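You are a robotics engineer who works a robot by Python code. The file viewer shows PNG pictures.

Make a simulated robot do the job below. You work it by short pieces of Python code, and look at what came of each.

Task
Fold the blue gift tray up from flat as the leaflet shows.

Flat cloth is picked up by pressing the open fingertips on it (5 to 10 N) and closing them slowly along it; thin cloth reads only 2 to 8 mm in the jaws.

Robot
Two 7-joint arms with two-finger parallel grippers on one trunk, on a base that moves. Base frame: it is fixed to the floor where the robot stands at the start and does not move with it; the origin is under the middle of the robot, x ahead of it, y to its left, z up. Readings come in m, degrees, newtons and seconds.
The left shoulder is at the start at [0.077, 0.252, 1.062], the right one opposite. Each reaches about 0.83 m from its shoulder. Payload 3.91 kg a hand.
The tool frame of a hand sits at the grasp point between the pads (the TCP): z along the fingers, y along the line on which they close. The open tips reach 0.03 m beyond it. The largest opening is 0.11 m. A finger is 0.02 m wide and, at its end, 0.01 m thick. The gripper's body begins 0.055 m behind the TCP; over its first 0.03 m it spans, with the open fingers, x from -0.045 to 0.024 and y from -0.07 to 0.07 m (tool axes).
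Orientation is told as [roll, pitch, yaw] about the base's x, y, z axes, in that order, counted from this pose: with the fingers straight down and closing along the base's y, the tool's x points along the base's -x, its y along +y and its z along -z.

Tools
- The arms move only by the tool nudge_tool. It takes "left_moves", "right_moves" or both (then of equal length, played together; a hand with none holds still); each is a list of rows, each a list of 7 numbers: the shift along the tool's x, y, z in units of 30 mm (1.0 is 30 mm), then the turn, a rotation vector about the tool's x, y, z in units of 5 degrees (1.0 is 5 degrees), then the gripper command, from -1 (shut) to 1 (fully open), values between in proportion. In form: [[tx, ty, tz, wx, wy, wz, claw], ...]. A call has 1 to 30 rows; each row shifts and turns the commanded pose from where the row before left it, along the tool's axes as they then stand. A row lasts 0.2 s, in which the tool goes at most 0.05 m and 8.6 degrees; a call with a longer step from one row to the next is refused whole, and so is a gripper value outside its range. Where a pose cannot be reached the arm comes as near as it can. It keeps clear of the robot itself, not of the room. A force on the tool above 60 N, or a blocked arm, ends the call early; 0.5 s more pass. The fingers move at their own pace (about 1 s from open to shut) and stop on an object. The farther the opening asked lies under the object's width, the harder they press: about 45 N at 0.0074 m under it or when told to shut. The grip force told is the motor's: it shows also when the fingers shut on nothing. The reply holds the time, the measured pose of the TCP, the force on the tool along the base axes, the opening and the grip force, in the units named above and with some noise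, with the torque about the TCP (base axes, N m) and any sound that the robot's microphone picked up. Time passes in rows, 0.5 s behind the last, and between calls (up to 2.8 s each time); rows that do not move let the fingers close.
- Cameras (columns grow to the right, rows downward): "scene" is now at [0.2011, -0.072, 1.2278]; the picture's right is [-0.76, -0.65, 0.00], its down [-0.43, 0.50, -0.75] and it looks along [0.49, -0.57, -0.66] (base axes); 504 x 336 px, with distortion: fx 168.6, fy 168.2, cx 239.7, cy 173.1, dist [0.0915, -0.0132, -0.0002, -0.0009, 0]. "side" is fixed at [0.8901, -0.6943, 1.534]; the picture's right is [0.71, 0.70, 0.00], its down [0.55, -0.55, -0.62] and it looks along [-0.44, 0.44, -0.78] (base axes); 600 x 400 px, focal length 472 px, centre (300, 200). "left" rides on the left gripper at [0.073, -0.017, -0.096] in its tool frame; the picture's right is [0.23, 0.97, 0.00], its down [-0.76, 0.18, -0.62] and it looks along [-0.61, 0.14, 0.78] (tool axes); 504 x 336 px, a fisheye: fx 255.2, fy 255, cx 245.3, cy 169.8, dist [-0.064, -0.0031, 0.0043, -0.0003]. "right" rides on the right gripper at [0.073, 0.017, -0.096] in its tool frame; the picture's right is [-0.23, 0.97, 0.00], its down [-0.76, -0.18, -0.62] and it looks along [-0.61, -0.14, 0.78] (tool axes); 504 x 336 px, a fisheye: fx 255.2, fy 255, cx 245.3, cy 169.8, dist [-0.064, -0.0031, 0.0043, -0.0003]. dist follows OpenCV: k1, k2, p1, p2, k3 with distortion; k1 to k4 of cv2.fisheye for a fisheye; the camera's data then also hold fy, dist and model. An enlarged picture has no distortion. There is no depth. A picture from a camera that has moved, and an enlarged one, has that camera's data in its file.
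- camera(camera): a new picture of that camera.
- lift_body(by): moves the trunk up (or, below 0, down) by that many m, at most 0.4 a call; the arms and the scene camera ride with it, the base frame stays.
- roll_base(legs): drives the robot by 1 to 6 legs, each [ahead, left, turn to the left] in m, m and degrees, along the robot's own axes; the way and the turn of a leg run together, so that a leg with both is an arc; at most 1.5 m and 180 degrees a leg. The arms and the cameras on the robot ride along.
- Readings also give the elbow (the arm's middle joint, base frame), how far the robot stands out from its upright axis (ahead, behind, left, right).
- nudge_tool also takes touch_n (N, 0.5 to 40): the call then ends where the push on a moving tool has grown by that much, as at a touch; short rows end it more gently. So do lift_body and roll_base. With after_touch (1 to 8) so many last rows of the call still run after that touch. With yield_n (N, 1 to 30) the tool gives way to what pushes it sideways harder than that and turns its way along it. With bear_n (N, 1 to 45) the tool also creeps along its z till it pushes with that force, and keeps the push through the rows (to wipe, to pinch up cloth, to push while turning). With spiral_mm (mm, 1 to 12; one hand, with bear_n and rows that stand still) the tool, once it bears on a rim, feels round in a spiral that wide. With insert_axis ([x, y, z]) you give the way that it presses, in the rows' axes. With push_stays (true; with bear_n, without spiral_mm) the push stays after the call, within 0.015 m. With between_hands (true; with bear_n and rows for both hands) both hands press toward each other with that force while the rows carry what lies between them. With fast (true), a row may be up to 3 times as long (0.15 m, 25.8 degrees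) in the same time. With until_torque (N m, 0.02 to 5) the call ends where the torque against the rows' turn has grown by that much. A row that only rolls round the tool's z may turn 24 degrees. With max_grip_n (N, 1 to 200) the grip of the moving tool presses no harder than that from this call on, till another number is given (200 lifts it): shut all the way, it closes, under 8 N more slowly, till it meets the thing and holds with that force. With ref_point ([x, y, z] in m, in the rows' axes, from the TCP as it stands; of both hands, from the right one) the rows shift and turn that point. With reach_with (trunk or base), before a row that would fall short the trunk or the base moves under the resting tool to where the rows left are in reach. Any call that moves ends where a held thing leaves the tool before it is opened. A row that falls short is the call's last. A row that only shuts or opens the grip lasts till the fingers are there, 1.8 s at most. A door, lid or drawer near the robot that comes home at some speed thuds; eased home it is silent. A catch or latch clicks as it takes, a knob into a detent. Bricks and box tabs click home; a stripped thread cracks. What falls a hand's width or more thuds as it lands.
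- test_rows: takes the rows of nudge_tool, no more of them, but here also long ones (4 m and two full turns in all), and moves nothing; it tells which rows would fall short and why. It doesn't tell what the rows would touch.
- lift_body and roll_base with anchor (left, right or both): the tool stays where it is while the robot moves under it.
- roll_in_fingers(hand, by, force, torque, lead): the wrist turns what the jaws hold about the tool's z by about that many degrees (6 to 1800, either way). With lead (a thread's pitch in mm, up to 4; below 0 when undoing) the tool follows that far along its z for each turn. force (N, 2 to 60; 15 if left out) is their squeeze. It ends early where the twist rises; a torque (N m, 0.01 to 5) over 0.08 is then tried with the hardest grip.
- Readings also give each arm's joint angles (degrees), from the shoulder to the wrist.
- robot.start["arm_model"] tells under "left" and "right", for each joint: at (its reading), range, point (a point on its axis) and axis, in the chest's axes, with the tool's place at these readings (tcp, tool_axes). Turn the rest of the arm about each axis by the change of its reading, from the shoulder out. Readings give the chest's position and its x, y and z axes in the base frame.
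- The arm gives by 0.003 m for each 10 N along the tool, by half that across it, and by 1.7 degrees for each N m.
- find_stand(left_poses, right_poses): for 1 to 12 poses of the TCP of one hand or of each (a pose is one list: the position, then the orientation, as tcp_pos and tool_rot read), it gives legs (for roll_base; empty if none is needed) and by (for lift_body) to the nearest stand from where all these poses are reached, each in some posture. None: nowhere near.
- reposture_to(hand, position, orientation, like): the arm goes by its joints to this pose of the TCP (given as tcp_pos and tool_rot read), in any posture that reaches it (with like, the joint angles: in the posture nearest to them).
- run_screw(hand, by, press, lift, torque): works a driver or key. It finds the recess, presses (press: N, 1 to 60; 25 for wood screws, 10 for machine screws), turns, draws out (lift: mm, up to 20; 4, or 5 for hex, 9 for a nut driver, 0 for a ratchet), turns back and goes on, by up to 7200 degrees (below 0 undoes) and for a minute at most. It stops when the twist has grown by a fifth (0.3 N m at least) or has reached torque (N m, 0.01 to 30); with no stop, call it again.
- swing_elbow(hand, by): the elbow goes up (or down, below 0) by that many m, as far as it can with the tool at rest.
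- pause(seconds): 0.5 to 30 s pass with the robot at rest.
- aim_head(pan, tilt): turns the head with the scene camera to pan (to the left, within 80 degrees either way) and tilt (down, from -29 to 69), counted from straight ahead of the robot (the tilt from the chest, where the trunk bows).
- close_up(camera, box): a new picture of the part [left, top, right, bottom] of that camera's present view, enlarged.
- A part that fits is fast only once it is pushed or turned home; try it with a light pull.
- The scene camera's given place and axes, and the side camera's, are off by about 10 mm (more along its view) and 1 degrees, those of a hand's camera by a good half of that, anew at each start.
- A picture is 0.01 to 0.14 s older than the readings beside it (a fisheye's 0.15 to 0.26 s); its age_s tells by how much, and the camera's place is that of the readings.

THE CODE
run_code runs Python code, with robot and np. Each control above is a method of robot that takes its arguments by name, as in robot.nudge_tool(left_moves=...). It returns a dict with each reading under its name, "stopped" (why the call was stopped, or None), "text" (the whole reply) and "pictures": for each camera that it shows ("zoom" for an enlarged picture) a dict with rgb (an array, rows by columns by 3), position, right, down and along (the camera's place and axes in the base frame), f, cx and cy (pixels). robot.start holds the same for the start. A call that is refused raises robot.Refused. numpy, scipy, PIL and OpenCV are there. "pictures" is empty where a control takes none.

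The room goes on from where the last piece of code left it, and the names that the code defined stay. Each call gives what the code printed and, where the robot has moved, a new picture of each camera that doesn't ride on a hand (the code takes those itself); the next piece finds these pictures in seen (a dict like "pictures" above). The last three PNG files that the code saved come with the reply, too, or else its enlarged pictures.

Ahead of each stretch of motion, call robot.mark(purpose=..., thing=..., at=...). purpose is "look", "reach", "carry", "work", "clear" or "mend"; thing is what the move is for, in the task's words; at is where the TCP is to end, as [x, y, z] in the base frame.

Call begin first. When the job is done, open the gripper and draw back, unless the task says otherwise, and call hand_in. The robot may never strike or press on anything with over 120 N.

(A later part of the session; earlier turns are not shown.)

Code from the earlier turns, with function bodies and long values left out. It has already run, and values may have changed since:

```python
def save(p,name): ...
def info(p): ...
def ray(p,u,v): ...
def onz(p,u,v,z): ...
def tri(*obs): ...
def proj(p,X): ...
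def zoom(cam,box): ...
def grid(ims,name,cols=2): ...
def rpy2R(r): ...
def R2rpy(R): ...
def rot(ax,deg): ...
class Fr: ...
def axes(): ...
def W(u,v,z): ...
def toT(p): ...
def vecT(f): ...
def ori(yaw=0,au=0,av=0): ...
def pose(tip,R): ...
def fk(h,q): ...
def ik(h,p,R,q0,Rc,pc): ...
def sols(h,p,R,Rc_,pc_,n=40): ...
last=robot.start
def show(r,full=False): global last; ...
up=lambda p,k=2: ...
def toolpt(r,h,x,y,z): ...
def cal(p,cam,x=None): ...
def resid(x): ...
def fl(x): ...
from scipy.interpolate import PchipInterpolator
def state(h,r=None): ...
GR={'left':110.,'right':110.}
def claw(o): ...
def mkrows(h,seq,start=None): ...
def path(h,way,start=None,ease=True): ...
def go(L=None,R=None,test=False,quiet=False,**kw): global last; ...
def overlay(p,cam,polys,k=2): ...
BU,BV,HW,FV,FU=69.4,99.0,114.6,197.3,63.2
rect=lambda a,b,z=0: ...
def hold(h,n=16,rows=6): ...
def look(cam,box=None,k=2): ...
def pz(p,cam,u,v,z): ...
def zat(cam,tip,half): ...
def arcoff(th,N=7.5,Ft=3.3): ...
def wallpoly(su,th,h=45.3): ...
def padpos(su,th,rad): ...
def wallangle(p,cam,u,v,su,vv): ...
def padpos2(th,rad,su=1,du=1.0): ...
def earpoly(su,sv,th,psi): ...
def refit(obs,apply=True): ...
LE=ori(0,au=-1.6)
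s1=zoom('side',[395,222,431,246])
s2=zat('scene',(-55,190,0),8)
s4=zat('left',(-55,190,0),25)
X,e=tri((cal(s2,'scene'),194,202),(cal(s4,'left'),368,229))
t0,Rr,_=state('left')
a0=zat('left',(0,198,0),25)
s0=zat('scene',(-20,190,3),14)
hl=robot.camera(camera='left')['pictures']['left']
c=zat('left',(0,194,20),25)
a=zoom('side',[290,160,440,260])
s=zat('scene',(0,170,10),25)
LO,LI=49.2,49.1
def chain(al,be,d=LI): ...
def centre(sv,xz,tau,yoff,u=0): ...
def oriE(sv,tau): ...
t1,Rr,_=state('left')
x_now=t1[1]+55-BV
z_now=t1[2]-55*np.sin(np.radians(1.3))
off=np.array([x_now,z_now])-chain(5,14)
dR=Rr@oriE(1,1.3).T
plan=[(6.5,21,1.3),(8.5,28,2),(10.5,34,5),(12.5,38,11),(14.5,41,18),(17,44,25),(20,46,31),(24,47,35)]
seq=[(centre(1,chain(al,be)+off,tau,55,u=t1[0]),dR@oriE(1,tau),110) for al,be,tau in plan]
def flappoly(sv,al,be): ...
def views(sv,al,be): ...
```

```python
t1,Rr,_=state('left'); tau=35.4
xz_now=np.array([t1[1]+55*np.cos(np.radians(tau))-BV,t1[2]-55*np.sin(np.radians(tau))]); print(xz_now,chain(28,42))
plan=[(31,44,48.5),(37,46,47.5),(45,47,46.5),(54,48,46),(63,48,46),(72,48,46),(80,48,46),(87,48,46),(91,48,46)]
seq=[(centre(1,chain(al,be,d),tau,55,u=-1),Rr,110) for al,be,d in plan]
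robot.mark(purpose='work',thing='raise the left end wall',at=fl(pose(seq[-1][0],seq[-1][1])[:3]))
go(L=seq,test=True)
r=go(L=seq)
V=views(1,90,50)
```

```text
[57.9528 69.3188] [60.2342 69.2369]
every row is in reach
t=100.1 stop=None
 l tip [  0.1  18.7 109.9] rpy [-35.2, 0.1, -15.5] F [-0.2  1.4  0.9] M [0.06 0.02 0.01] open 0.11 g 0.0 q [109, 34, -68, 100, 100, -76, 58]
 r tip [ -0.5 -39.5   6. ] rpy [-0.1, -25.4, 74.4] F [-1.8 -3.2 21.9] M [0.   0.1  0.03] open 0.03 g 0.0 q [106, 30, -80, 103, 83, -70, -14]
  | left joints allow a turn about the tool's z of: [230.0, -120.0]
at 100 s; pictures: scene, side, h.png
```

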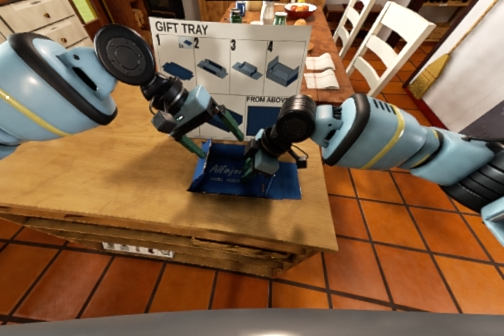

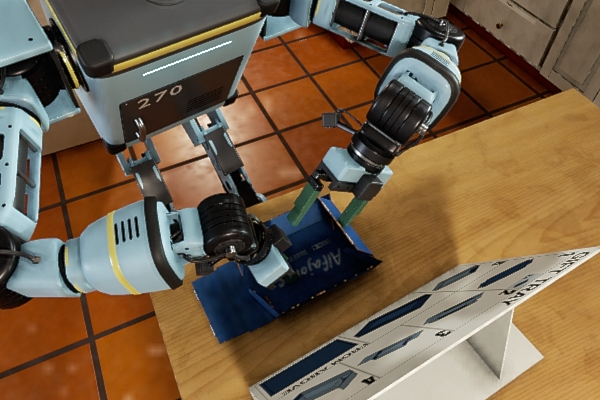

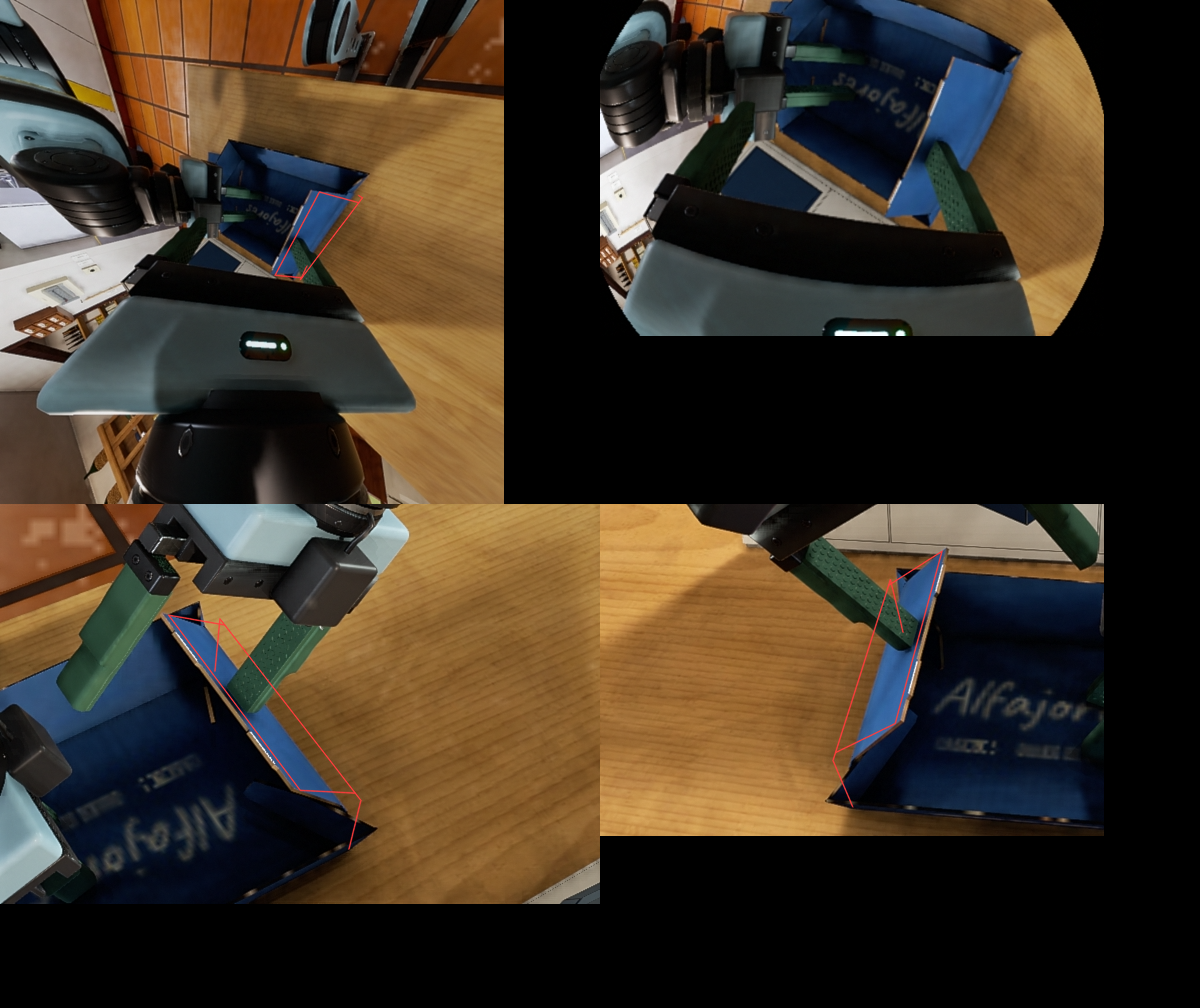

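```python
def onu(p,cam,x,y,uu):
    o,d=ray(cal(p,cam),x,y); eu,ev=axes(); return toT(o+d*((W(uu,0,0)-o)@eu)/(d@eu))
h2,a,s=V
print('scene tip',onu(s,'scene',303,217,-63),'B',onu(s,'scene',254,262,-66))
print('side tip',onu(a,'side',297,285,63),'B',onu(a,'side',346,308,66))
z1=zoom('left',[290,35,430,175]); z2=zat('scene',(-65,90,50),14); z3=zat('side',(65,90,50),24); z4=zoom('right',[170,130,330,250])
grid([z1,z2,z3,z4],'h.png',2)
```

```text
scene tip [-63.      56.8435  83.087 ] B [-66.      89.6289  41.5853]
side tip [63.     59.4903 82.9548] B [66.     92.9195 39.4021]
at 100 s; pictures: h.png
```

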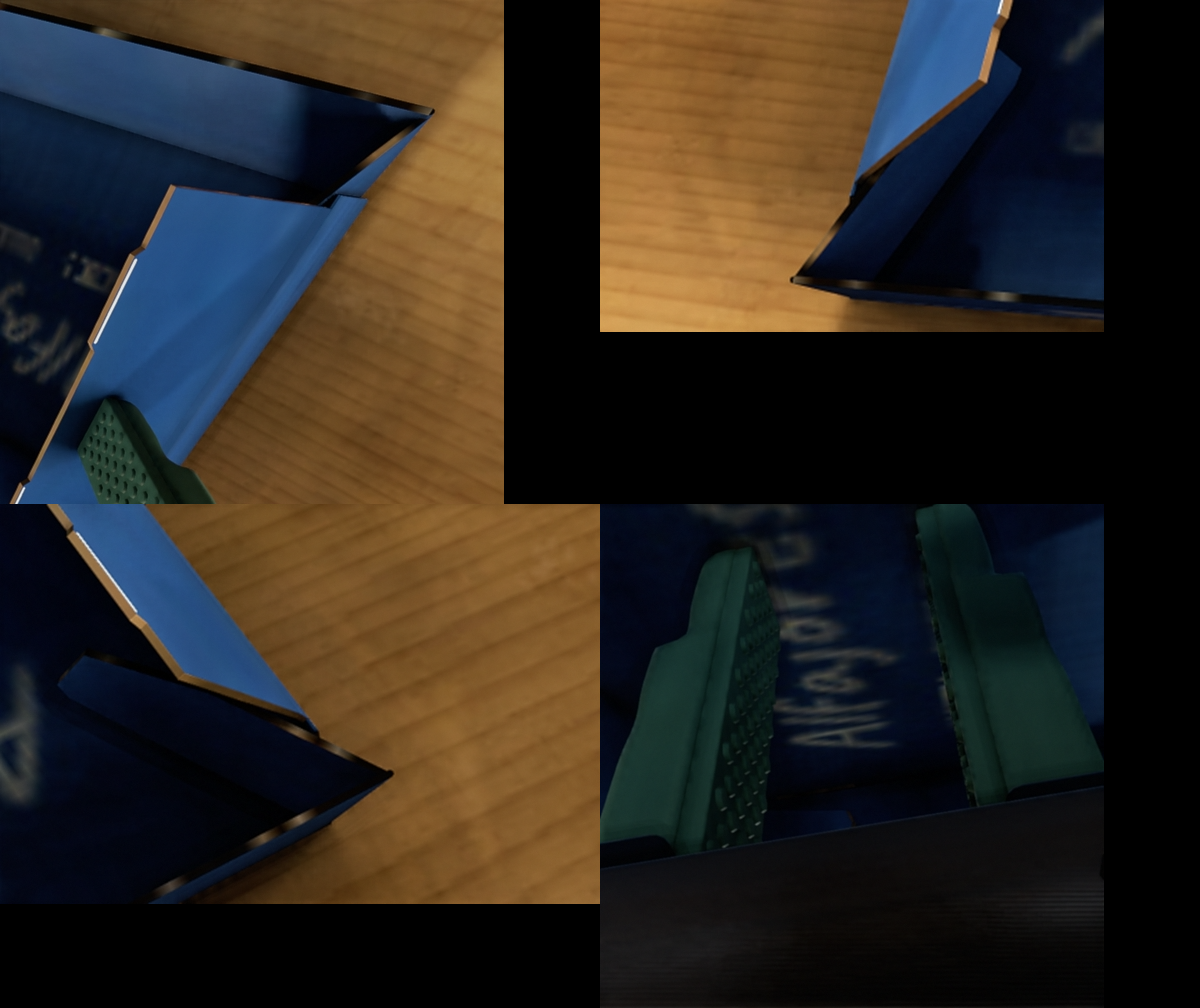

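```python
t1,Rr,_=state('left'); tau=35.2
xz=np.array([t1[1]+55*np.cos(np.radians(tau))-BV,t1[2]-55*np.sin(np.radians(tau))]); print(xz)
seq=[(centre(1,xz+np.array(d),tau,55,u=0),Rr,110) for d in [(0.3,-2),(1,-6),(2,-11),(3,-15),(3.5,-18),(4,-19)]]
robot.mark(purpose='work',thing='roll the left inner wall over',at=fl(pose(seq[-1][0],seq[-1][1])[:3]))
r=go(L=seq)
LO=47.5
def views(sv,al,be):
    h='left' if sv>0 else 'right'; pl=flappoly(sv,al,be)
    a=zat('side',(0,sv*95,40),50); s=zat('scene',(0,sv*95,40),28); h2=zat(h,(-15,sv*90,40),80); s2=zat('scene',(-65,sv*90,45),13)
    grid([overlay(h2,h,pl,1),overlay(s2,'scene',pl,1),overlay(a,'side',pl,1),overlay(s,'scene',pl,1)],'h.png',2); return h2,s2,a,s
V=views(1,92,70)
```

```text
[-35.3552  78.215 ]
t=101.6 stop=None
 l tip [ 0.1 23.5 90.7] rpy [-35.2, 0.1, -15.5] F [-1.3  0.7  1.9] M [ 0.09 -0.03  0.  ] open 0.1099 g 0.1 q [107, 34, -68, 100, 99, -75, 56]
 r tip [ -0.5 -39.5   6. ] rpy [-0.1, -25.4, 74.4] F [-1.5 -1.9 22.1] M [0.01 0.13 0.06] open 0.03 g 0.0 q [106, 30, -80, 103, 83, -70, -14]
  | left joints allow a turn about the tool's z of: [220.0, -120.0]
at 102 s; pictures: scene, side, h.png
```

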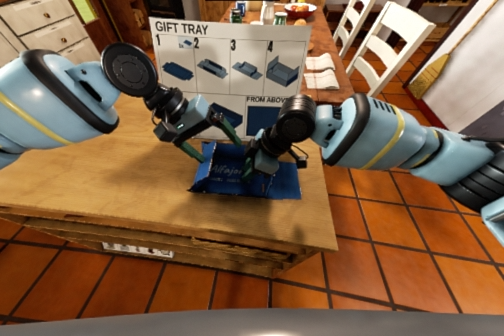

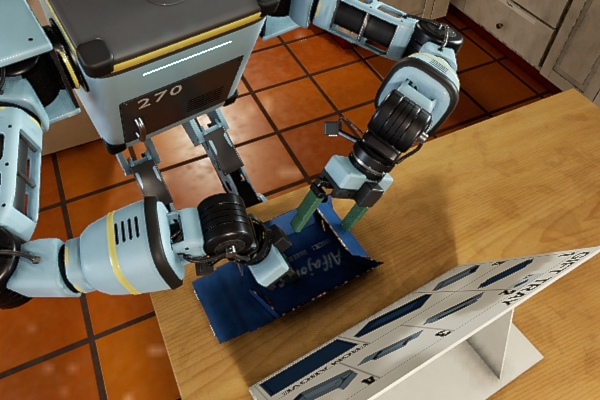

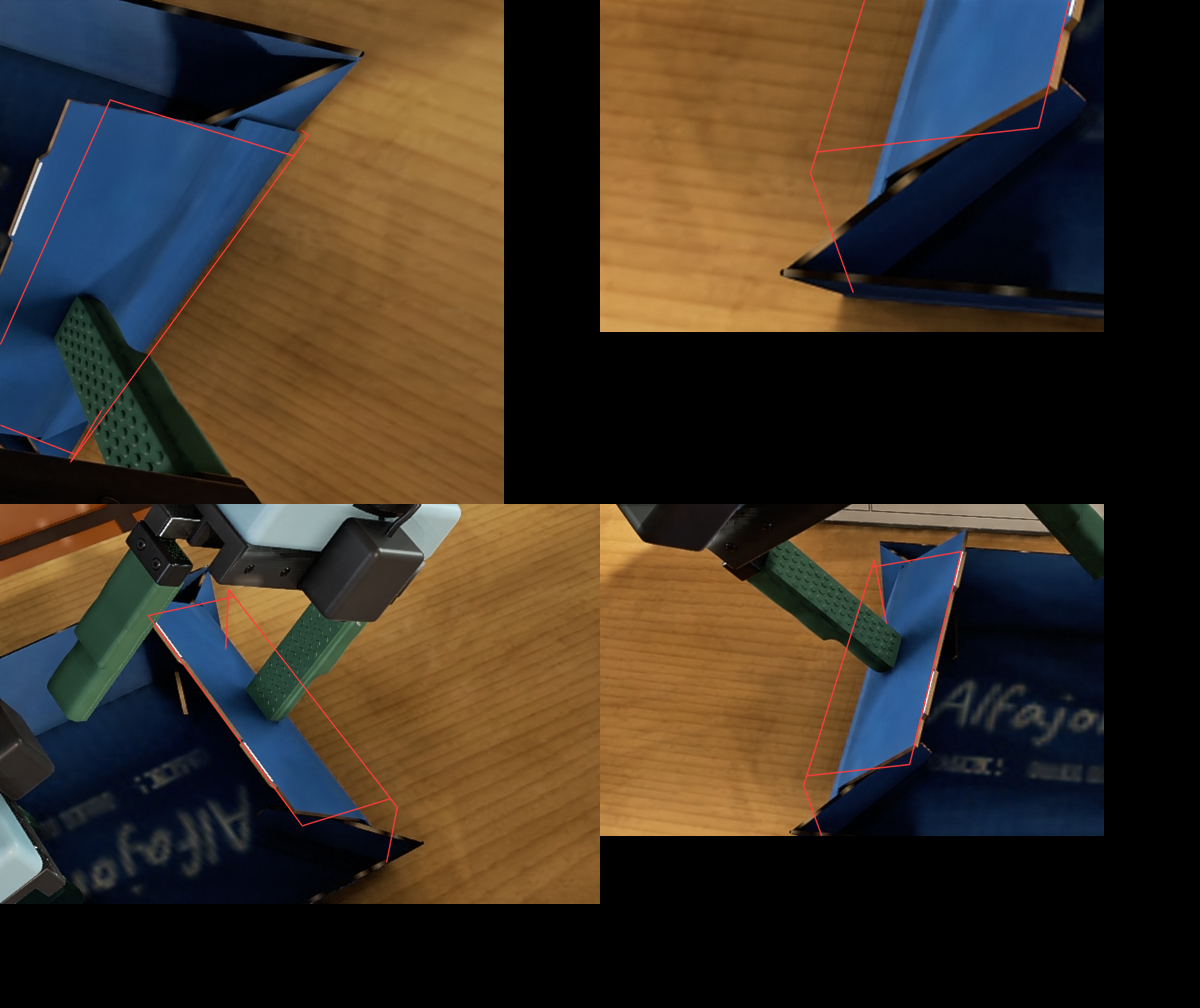

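```python
def E(sv,s,z,tau,w,which,u=0):
    "tip centre and orientation when the pad edge of the outer (+1) or inner (-1) finger is s inward of the floor crease, at height z"
    return centre(sv,(-s,z),tau,which*w/2,u),oriE(sv,tau),w
def epath(h,sv,way,which,ease=True):
    "way: (rows, s, z, tau, w) for the named finger's pad edge"
    t0,R,_=state(h); w0=GR[h]; eu,ev=axes(); zt=vecT(R[:,2]); tau0=np.degrees(np.arctan2(-sv*zt[1],-zt[2])); tt=np.radians(tau0)
    s0=BV-(sv*t0[1]+which*w0/2*np.cos(tt)); z0=t0[2]-which*w0/2*np.sin(tt)
    ts=[0]; Y=[[s0,z0,tau0,w0]]
    for n,*y in way: ts.append(ts[-1]+n); Y.append([Y[-1][i] if y[i] is None else y[i] for i in range(4)])
    Y=np.array(Y,float); f=PchipInterpolator([-1]+ts+[ts[-1]+1],np.vstack([Y[0],Y,Y[-1]]))
    return [E(sv,*f(k),which) for k in range(1,ts[-1]+1)]
def where(h,sv):
    t0,R,w=state(h); zt=vecT(R[:,2]); tt=np.arctan2(-sv*zt[1],-zt[2])
    o=[(round(BV-(sv*t0[1]+k*w/2*np.cos(tt)),1),round(t0[2]-k*w/2*np.sin(tt),1)) for k in (1,-1)]
    print('outer pad edge (s,z)',fl(o[0]),'inner',fl(o[1]),'tau',round(np.degrees(tt),1),'w',w); return o
where('left',1)
seq=epath('left',1,[(3,0,70,None,110),(3,-55,72,36,100),(4,-110,68,38,50)],1)
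robot.mark(purpose='mend',thing='edge of the left inner wall',at=fl(pose(seq[-1][0],seq[-1][1])[:3]))
go(L=seq,test=True); r=go(L=seq); where('left',1)
def views(sv,al,be,c=(110,40),draw=True):
    h='left' if sv>0 else 'right'; pl=flappoly(sv,al,be) if draw else []
    a=zat('side',(0,sv*c[0],c[1]),50); s=zat('scene',(0,sv*c[0],c[1]),28); h2=zat(h,(-15,sv*c[0],c[1]),80); s2=zat('scene',(-60,sv*c[0],c[1]),17)
    grid([overlay(h2,h,pl,1),overlay(s2,'scene',pl,1),overlay(a,'side',pl,1),overlay(s,'scene',pl,1)],'h.png',2); return h2,s2,a,s
LO=49.2
V=views(1,45,10,(130,40))
```

```text
outer pad edge (s,z) [30.6, 59.0] inner [120.4, 122.4] tau 35.2 w 109.89999999999999
every row is in reach
t=104.1 stop=None
 l tip [ -1.4 189.6  82.4] rpy [-38.5, -0.2, -15.6] F [ 0.3 -0.2  0. ] M [-0.03  0.    0.01] open 0.0497 g 0.1 q [100, 53, -61, 96, 110, -81, 33]
 r tip [ -0.5 -39.5   6. ] rpy [-0.1, -25.4, 74.4] F [-1.9 -1.  22.1] M [0.01 0.11 0.01] open 0.03 g 0.0 q [106, 30, -80, 103, 83, -70, -15]
  | left joints allow a turn about the tool's z of: [200.0, -140.0]
outer pad edge (s,z) [-110.0, 66.9] inner [-71.1, 97.8] tau 38.5 w 49.7
at 104 s; pictures: scene, side, h.png
```

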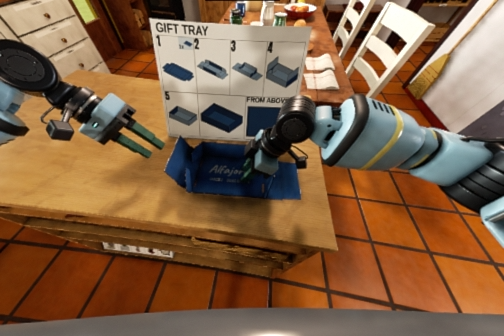

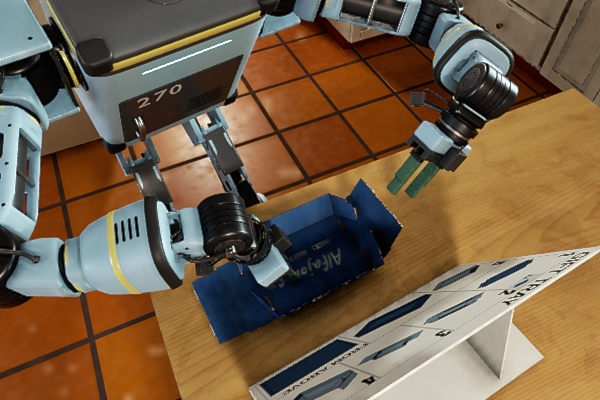

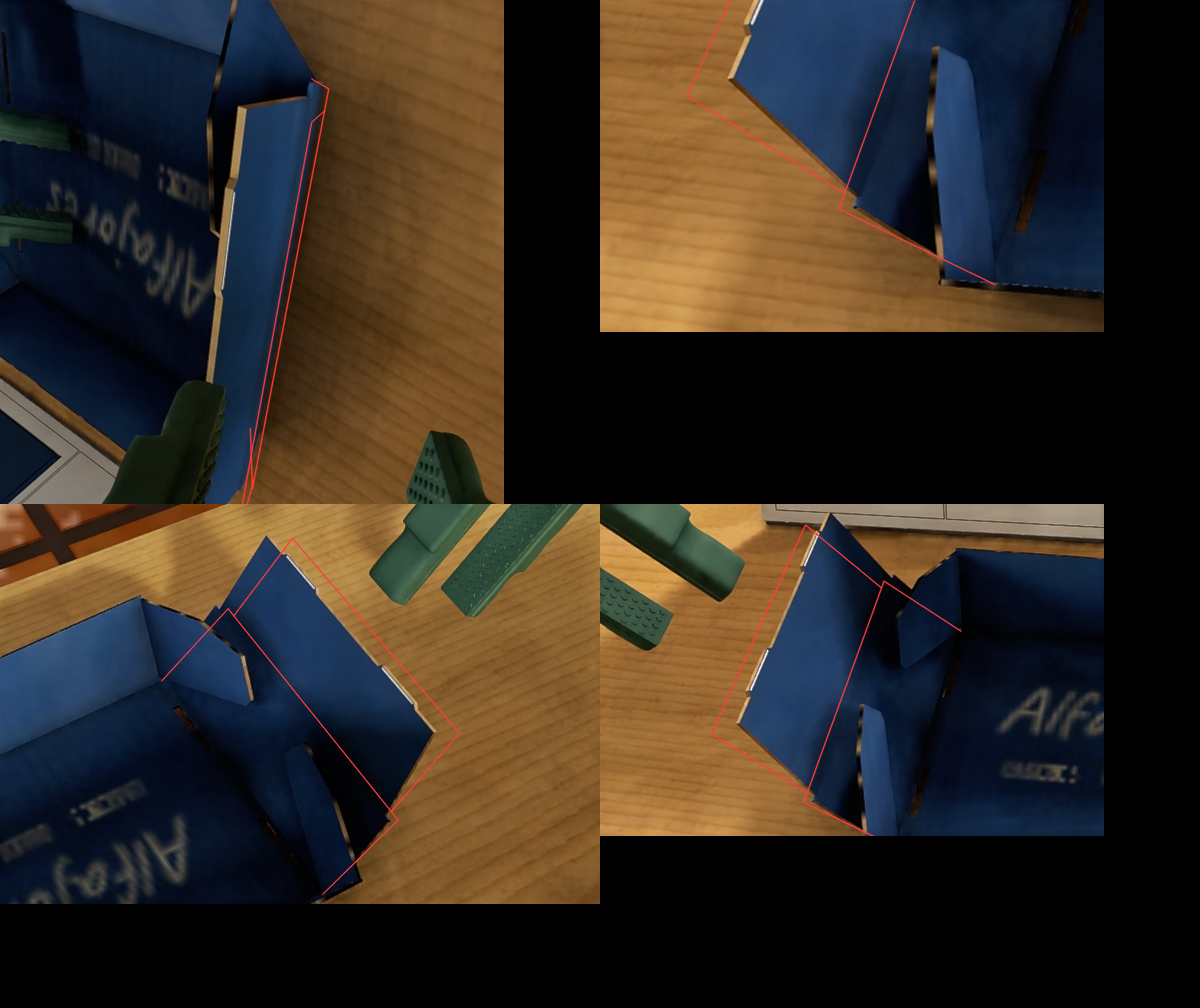

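```python
h2,s2,a,s=V
def sz(t,sv=1): return (round(BV-sv*t[1],1),round(t[2],1))
print('tip near scene',sz(onu(s2,'scene',131,78,-63)),'far scene',sz(onu(s,'scene',229,10,63)),'near side',sz(onu(a,'side',266,33,-63)),'far side',sz(onu(a,'side',435,229,63)),'left cam',sz(onu(h2,'left',242,107,-63)))
X,e=tri((cal(s2,'scene'),131,78),(cal(a,'side'),266,33),(cal(h2,'left'),243,107)); print(toT(X),e)
X,e=tri((cal(s,'scene'),229,10),(cal(a,'side'),435,229)); print(toT(X),e)
print('B near scene',sz(onu(s2,'scene',254,207,-68)),'side',sz(onu(a,'side',216,101,-68)),sz(onu(a,'side',391,316,68)))
# where the cameras put the fingertips
for p,cam in ((s,'scene'),(a,'side'),(h2,'left')):
    print(cam,np.round(proj(cal(p,cam),[toolpt(last,'left',x,y,30) for x,y in ((9.5,24.85),(-9.5,24.85),(9.5,-24.85),(-9.5,-24.85))])))
zz=zat('scene',(-64,130,38),7); z3=zat('side',(64,130,38),12); grid([zz,z3],'h.png',2)
```

```text
tip near scene (np.float64(-48.5), np.float64(84.2)) far scene (np.float64(-49.0), np.float64(82.9)) near side (np.float64(-47.4), np.float64(84.3)) far side (np.float64(-48.1), np.float64(85.0)) left cam (np.float64(-58.4), np.float64(91.2))
[-62.7645 148.0385  82.7305] [0.0007, 0.0015, 0.0012]
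[ 62.3427 147.7884  83.5458] [0.0002, 0.0002]
B near scene (np.float64(-30.2), np.float64(36.2)) side (np.float64(-27.6), np.float64(41.5)) (np.float64(-30.7), np.float64(37.5))
scene [[ 57. 139.]
 [ 73. 108.]
 [117.  97.]
 [133.  65.]]
side [[439.  83.]
 [465. 111.]
 [380.  71.]
 [406. 100.]]
left [[431. 428.]
 [407. 490.]
 [229. 385.]
 [219. 453.]]
at 104 s; pictures: h.png
```

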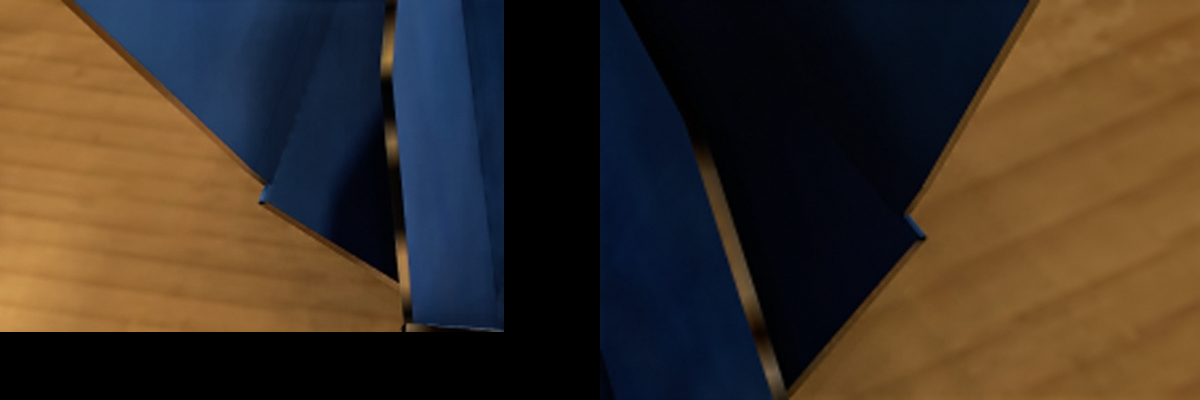

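```python
LO,LB,LI=48.5,3.7,45.5
def dr(a): a=np.radians(a); return np.array([-np.cos(a),np.sin(a)])
def pt(al,ga,d=LI,t=1.0):
    "(s,z) of a point d along the inner wall, t off its inner face"
    g=np.radians(ga); return LO*dr(al)+LB*dr((al+ga)/2)+d*dr(ga)+t*np.array([-np.sin(g),-np.cos(g)])
def flappoly(sv,al,be):
    P=lambda u,q:(u,sv*(BV-q[0]),q[1]); B=LO*dr(al); B2=pt(al,al+be,0,0); Tp=pt(al,al+be,LI,0)
    return [[P(-68,(0,0)),P(-68,B),P(68,B),P(68,(0,0))],[P(-63,B),P(-63,B2),P(-63,Tp),P(63,Tp),P(63,B2),P(63,B)]]
cc=lambda tau: np.array([np.cos(np.radians(tau)),np.sin(np.radians(tau))])
bb=lambda tau: np.array([-np.sin(np.radians(tau)),np.cos(np.radians(tau))])
print(pt(51,68))
q=np.array([-49.2,83.2])+3.5*bb(32)-5*cc(32)
seq=epath('left',1,[(5,q[0],q[1],32,54)],-1)
robot.mark(purpose='reach',thing='edge of the left inner wall',at=fl(pose(seq[-1][0],seq[-1][1])[:3]))
r=go(L=seq); where('left',1); print(q)
z1=zat('left',(0,149,84),28); z2=zat('scene',(0,149,84),10); z3=zat('side',(0,149,84),16)
grid([z1,z2,z3],'h.png',3)
```

```text
[-50.3717  82.6919]
t=105.6 stop=None
 l tip [  2.9 175.8  69.1] rpy [-31.9, 0.4, -15.6] F [-0.9  0.5  0.2] M [-0.   -0.03 -0.03] open 0.0538 g 0.0 q [103, 51, -66, 96, 105, -82, 37]
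 r tip [ -0.4 -39.4   6. ] rpy [-0.1, -25.4, 74.4] F [-2.5 -1.5 21.6] M [0.03 0.13 0.02] open 0.03 g 0.0 q [106, 30, -80, 103, 83, -70, -15]
  | left joints allow a turn about the tool's z of: [210.0, -140.0]
outer pad edge (s,z) [-99.6, 54.8] inner [-54.0, 83.3] tau 31.9 w 53.8
[-55.295   83.5186]
at 106 s; pictures: scene, side, h.png
```

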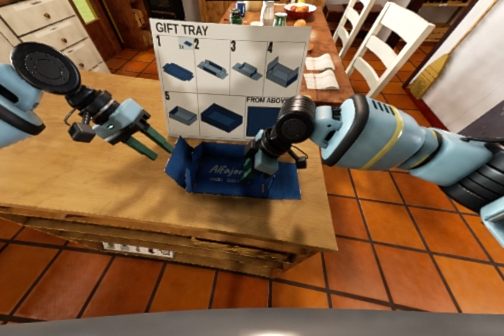

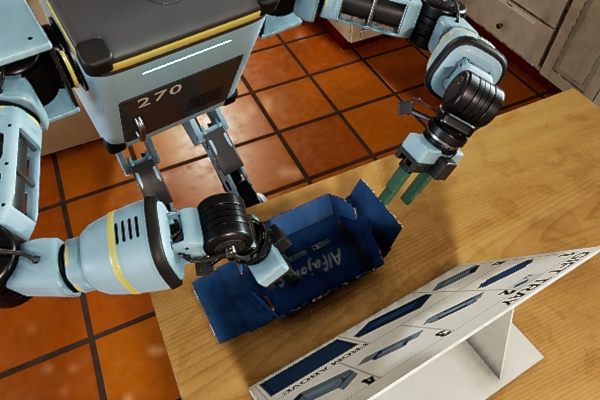

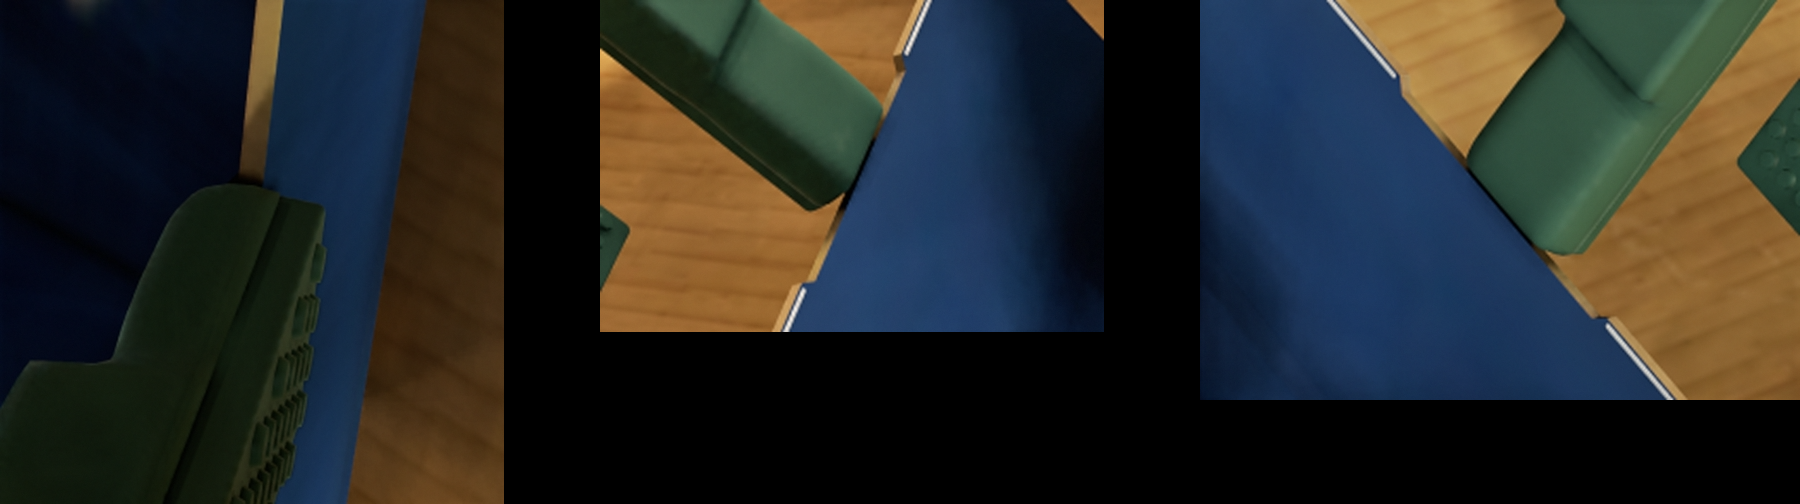

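```python
def tipway(L,off=3.6,w=54):
    return [(n,*(pt(al,ga,LI,1.4)+[1.2,0.4]-off*cc(tau)),tau,w) for n,al,ga,tau in L]
wy=tipway([(2,51,72,31),(2,51,88,24),(2,53,104,17),(2,57,118,12)],off=3.6); print(np.round(wy,1))
seq=epath('left',1,wy,-1)
robot.mark(purpose='work',thing='fold the left inner wall over',at=fl(pose(seq[-1][0],seq[-1][1])[:3]))
r=go(L=seq); where('left',1)
V=views(1,57,61,(110,50))
```

```text
[[  2.  -49.6  82.3  31.   54. ]
 [  2.  -36.9  85.5  24.   54. ]
 [  2.  -22.5  86.2  17.   54. ]
 [  2.   -8.8  84.9  12.   54. ]]
t=107.5 stop=None
 l tip [ -1.9 137.7  80.8] rpy [-12.4, -0.5, -15.3] F [ 2.9 -0.7  2.5] M [-0.08 -0.02  0.08] open 0.0538 g 0.2 q [113, 40, -72, 101, 92, -92, 55]
 r tip [ -0.4 -39.4   6. ] rpy [-0.1, -25.4, 74.4] F [-1.6 -3.6 23.3] M [0.02 0.11 0.02] open 0.03 g 0.0 q [106, 30, -80, 103, 83, -70, -15]
  | left joints allow a turn about the tool's z of: [220.0, -110.0]
outer pad edge (s,z) [-65.0, 75.1] inner [-12.5, 86.6] tau 12.4 w 53.8
at 108 s; pictures: scene, side, h.png
```

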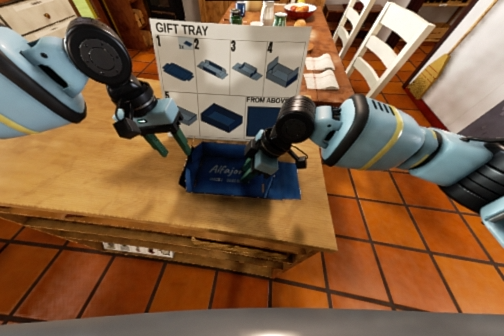

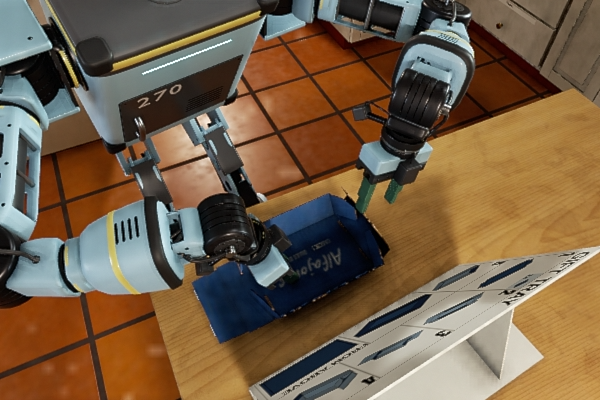

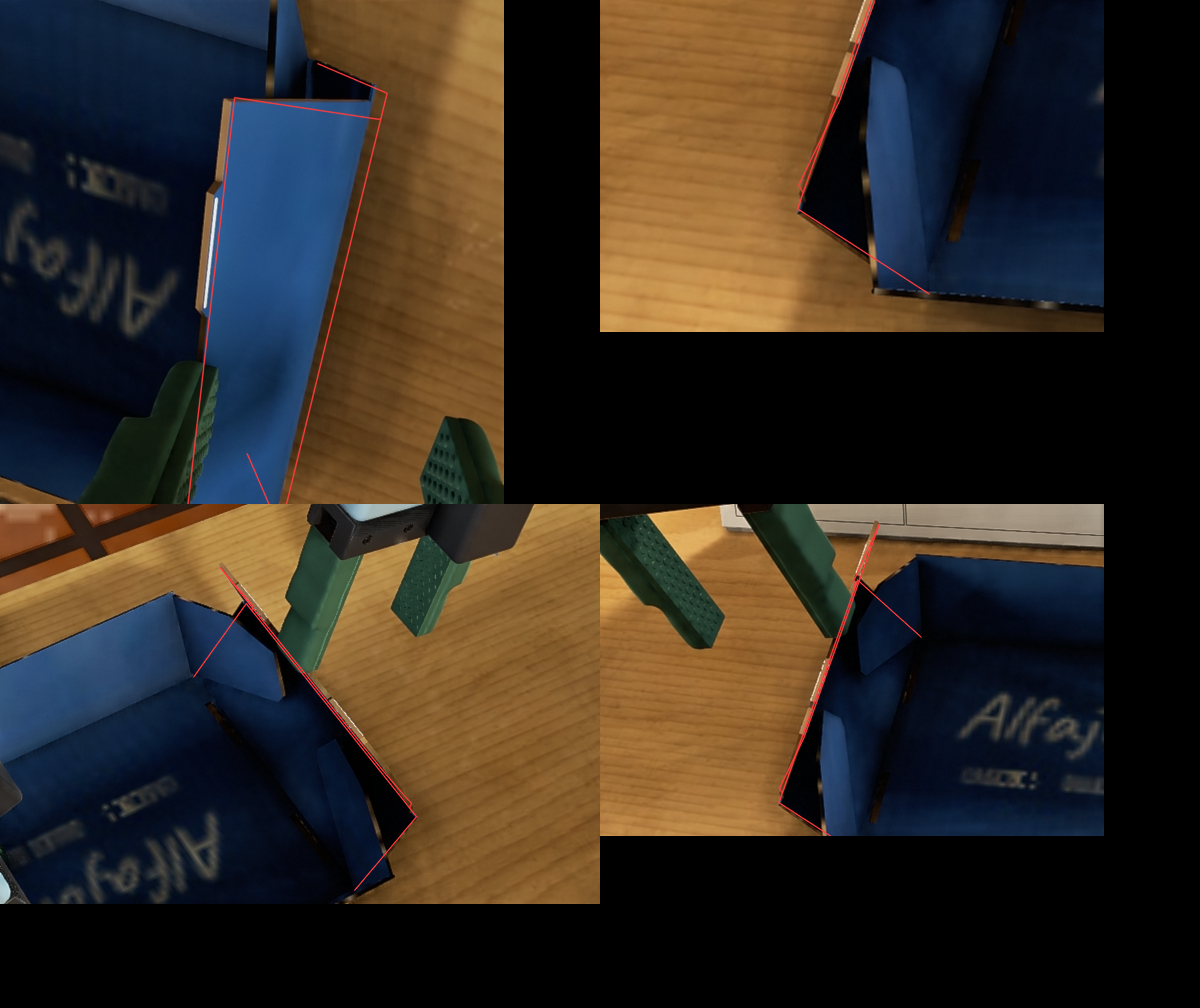

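```python
wy=tipway([(2,64,131,8),(2,74,145,4),(2,83,158,1),(2,88,168,0)],off=4.5); print(np.round(wy,1))
seq=epath('left',1,wy,-1)
r=go(L=seq); where('left',1)
V=views(1,88,80,(90,45))
```

```text
[[ 2.   4.8 82.3  8.  54. ]
 [ 2.  21.  77.4  4.  54. ]
 [ 2.  34.3 70.   1.  54. ]
 [ 2.  41.5 62.6  0.  54. ]]
t=109.5 stop=None
 l tip [ 0.8 81.1 63.8] rpy [0.2, -0.2, -16.0] F [ 0.5 -0.7  3.2] M [-0.16 -0.02  0.06] open 0.0538 g 1.0 q [117, 26, -80, 97, 86, -98, 64]
 r tip [ -0.4 -39.3   6. ] rpy [-0.1, -25.4, 74.4] F [ 0.4 -2.  22.1] M [0.03 0.07 0.07] open 0.03 g 0.1 q [106, 30, -80, 103, 83, -70, -14]
  | left joints allow a turn about the tool's z of: [230.0, -110.0]
outer pad edge (s,z) [-9.0, 63.9] inner [44.8, 63.7] tau -0.2 w 53.8
at 110 s; pictures: scene, side, h.png
```

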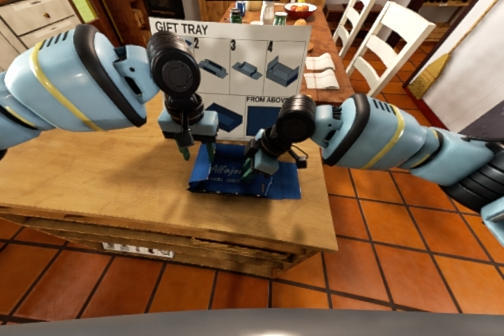

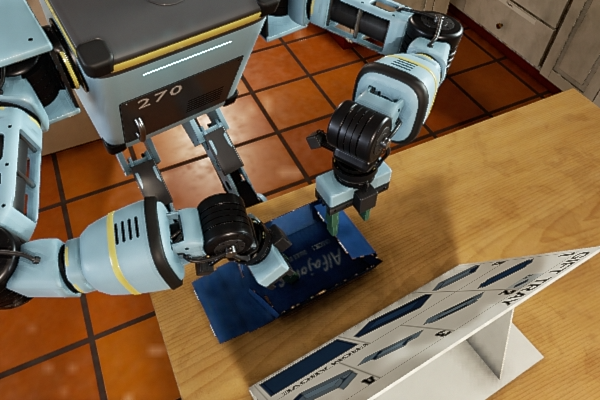

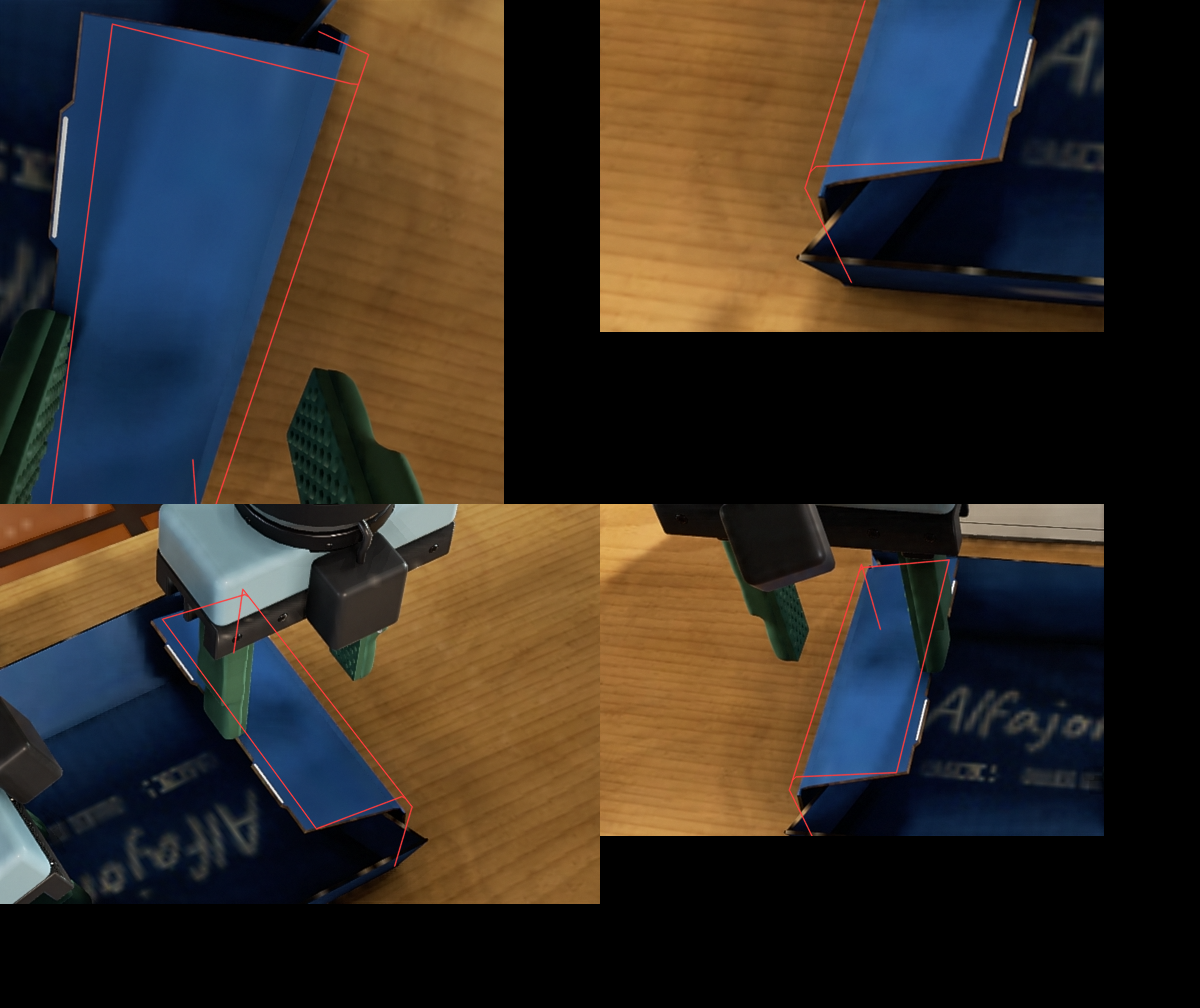

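```python
h2,s2,a,s=V
print('tip',sz(onu(s2,'scene',401,157,-63)),sz(onu(a,'side',305,327,63)),'B2',sz(onu(s2,'scene',229,184,-63)),'B1',sz(onu(s2,'scene',219,196,-68)),sz(onu(a,'side',404,304,68)))
X,e=tri((cal(s2,'scene'),401,157),(cal(a,'side'),150,116),(cal(h2,'left'),81,12)); print('tip near',toT(X),e)
X,e=tri((cal(s2,'scene'),219,196),(cal(h2,'left'),349,36)); print('B1 near',toT(X),e)
print('near wall top',wallangle(s2,'scene',198,257,-1,BV),'far',wallangle(a,'side',428,335,1,BV))
zz=zat('scene',(-68,95,40),7); z3=zat('side',(68,95,40),12); z4=zat('left',(-68,95,44),35); grid([zz,z3,z4],'h.png',3)
```

```text
tip (np.float64(50.5), np.float64(62.5)) (np.float64(50.7), np.float64(63.2)) B2 (np.float64(2.2), np.float64(43.1)) B1 (np.float64(1.3), np.float64(44.9)) (np.float64(2.5), np.float64(50.4))
tip near [-63.5299  48.422   62.8836] [0.0002, 0.0004, 0.0005]
B1 near [-69.8696  96.3468  48.0293] [0.0001, 0.0001]
near wall top (array([-85.2665,  99.    ,  42.8524]), np.float64(69.46253814296871)) far (array([83.1922, 99.    , 45.0324]), np.float64(72.79157425165302))
at 110 s; pictures: h.png
```

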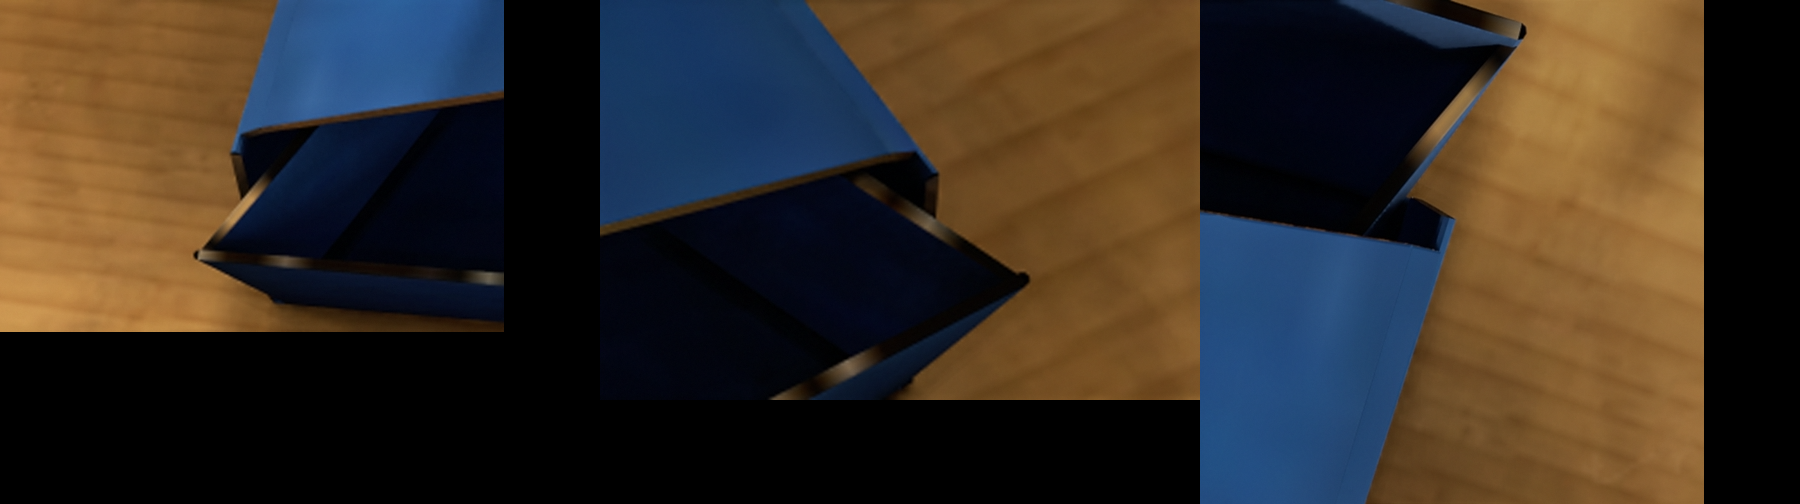

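```python
LO,LB,LI=48.0,4.0,46.3
def lag(seq,h):
    "the fingers answer sooner than the arm: give them each opening one row later"
    o=[GR[h]]+[x[2] for x in seq]; return [(t,R,o[i]) for i,(t,R,_) in enumerate(seq)]+[seq[-1]]
seq=epath('left',1,[(2,42.5,55,8,54),(2,41,45,14,50),(2,36.5,34.5,14,43),(2,29.5,26,12,35.5)],-1)
print([round(x[2],1) for x in seq])
seq=[(t,R,w) for (t,R,_),w in zip(seq,[54,54,54,50,47,43,39,35.5])]
robot.mark(purpose='work',thing='tuck the left inner wall down',at=fl(pose(seq[-1][0],seq[-1][1])[:3]))
r=go(L=lag(seq,'left')); where('left',1)
V=views(1,90,130,(90,30))
```

```text
[np.float64(54.0), np.float64(54.0), np.float64(52.6), np.float64(50.0), np.float64(46.8), np.float64(43.0), np.float64(38.3), np.float64(35.5)]
t=116.2 stop=None
 l tip [ 0.  78.6 41.6] rpy [-14.0, -0.4, -16.0] F [ -6.1 -10.3  40.6] M [-0.92  0.19 -0.12] open 0.0396 g 18.2 q [110, 33, -75, 99, 88, -87, 58]
 r tip [ -0.4 -39.1   6.1] rpy [-0.5, -25.8, 74.4] F [ 4.4  0.7 21.8] M [0.14 0.09 0.  ] open 0.0299 g 0.0 q [106, 30, -80, 103, 83, -70, -14]
  | left joints allow a turn about the tool's z of: [230.0, -110.0]
outer pad edge (s,z) [1.2, 36.8] inner [39.6, 46.4] tau 14.0 w 39.6
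at 116 s; pictures: scene, side, h.png
```

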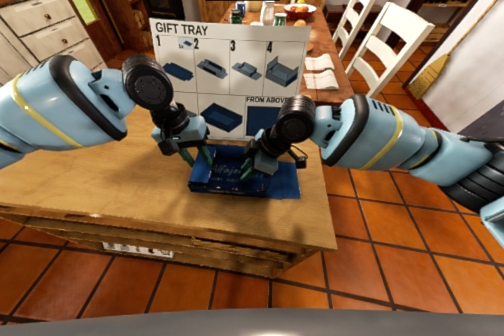

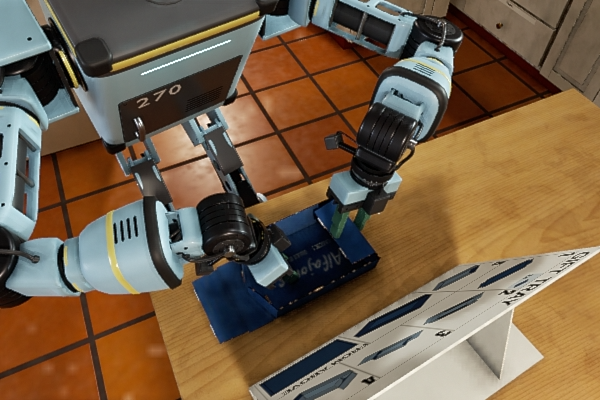

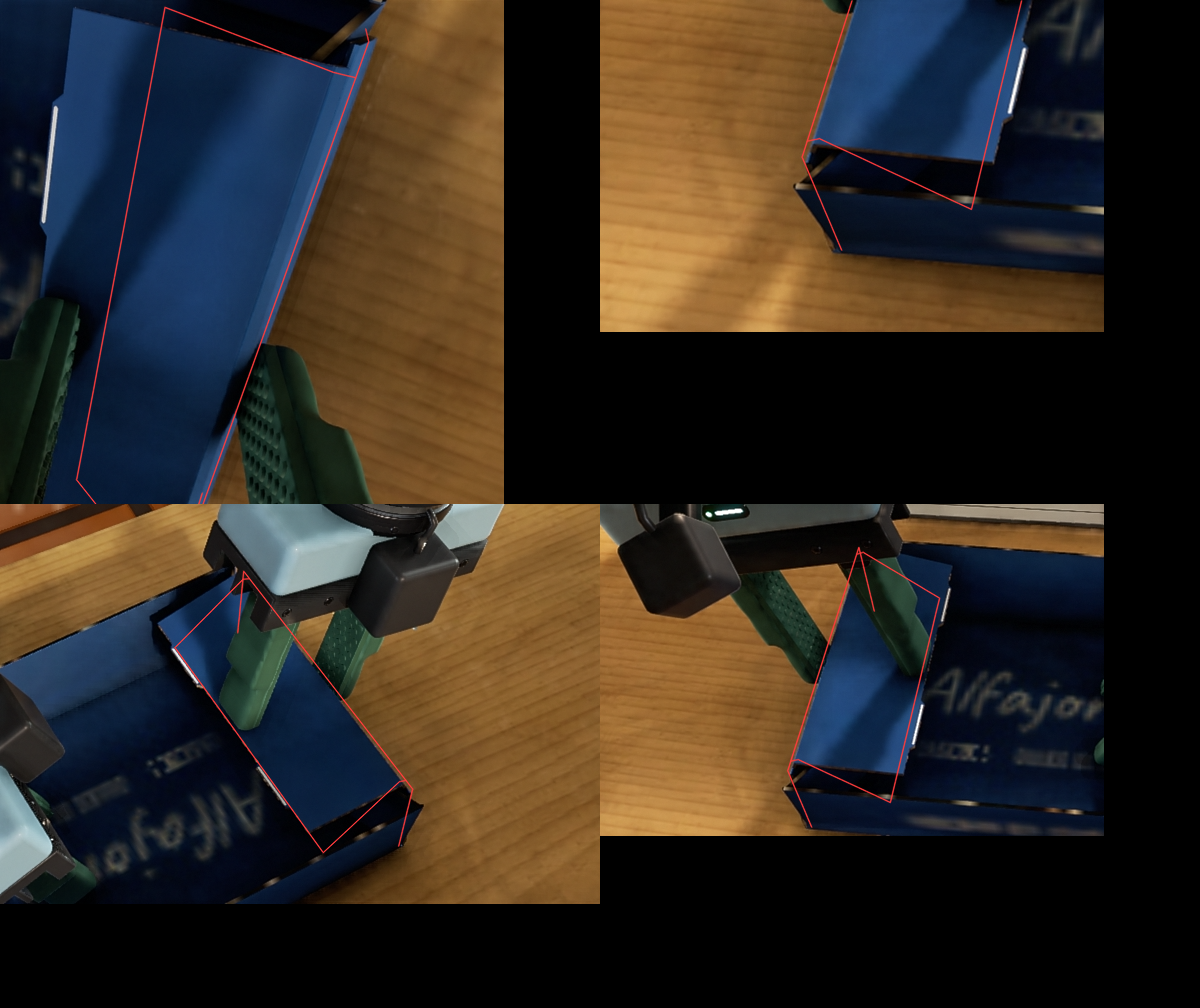

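```python
def go(L=None,R=None,test=False,quiet=False,sL=None,sR=None,**kw):
    a={}
    if L is not None: a['left_moves']=mkrows('left',L,sL)
    if R is not None: a['right_moves']=mkrows('right',R,sR)
    if test: print(robot.test_rows(**a)['text']); return
    r=robot.nudge_tool(**a,**kw)
    if L is not None: GR['left']=L[-1][2]
    if R is not None: GR['right']=R[-1][2]
    show(r); return r
cmd=seq[-1]
seq=[E(1,*y,-1) for y in [(33,34,12,35.5),(37.5,43,12,40),(39.5,49,12,44),(38,54,11,48),(33.5,58.5,9.5,51),(29,61,8,54),(27.5,61.5,8,54)]]
robot.mark(purpose='mend',thing='left inner wall and ears',at=fl(pose(seq[-1][0],seq[-1][1])[:3]))
r=go(L=lag(seq,'left'),sL=cmd); where('left',1)
V=views(1,78,85,(95,35))
```

```text
t=118.1 stop=None
 l tip [-0.  98.4 55.2] rpy [-8.0, 0.4, -15.6] F [ 0.5 -1.3  2.1] M [-0.11 -0.02 -0.03] open 0.0539 g 0.4 q [114, 33, -77, 99, 89, -92, 60]
 r tip [ -0.4 -39.    6.1] rpy [-0.4, -25.5, 74.2] F [ 0.  -1.9 22.6] M [ 0.02  0.18 -0.01] open 0.0299 g 0.1 q [106, 30, -80, 103, 83, -70, -14]
  | left joints allow a turn about the tool's z of: [230.0, -110.0]
outer pad edge (s,z) [-26.1, 51.5] inner [27.3, 59.0] tau 8.0 w 53.900000000000006
at 118 s; pictures: scene, side, h.png
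```

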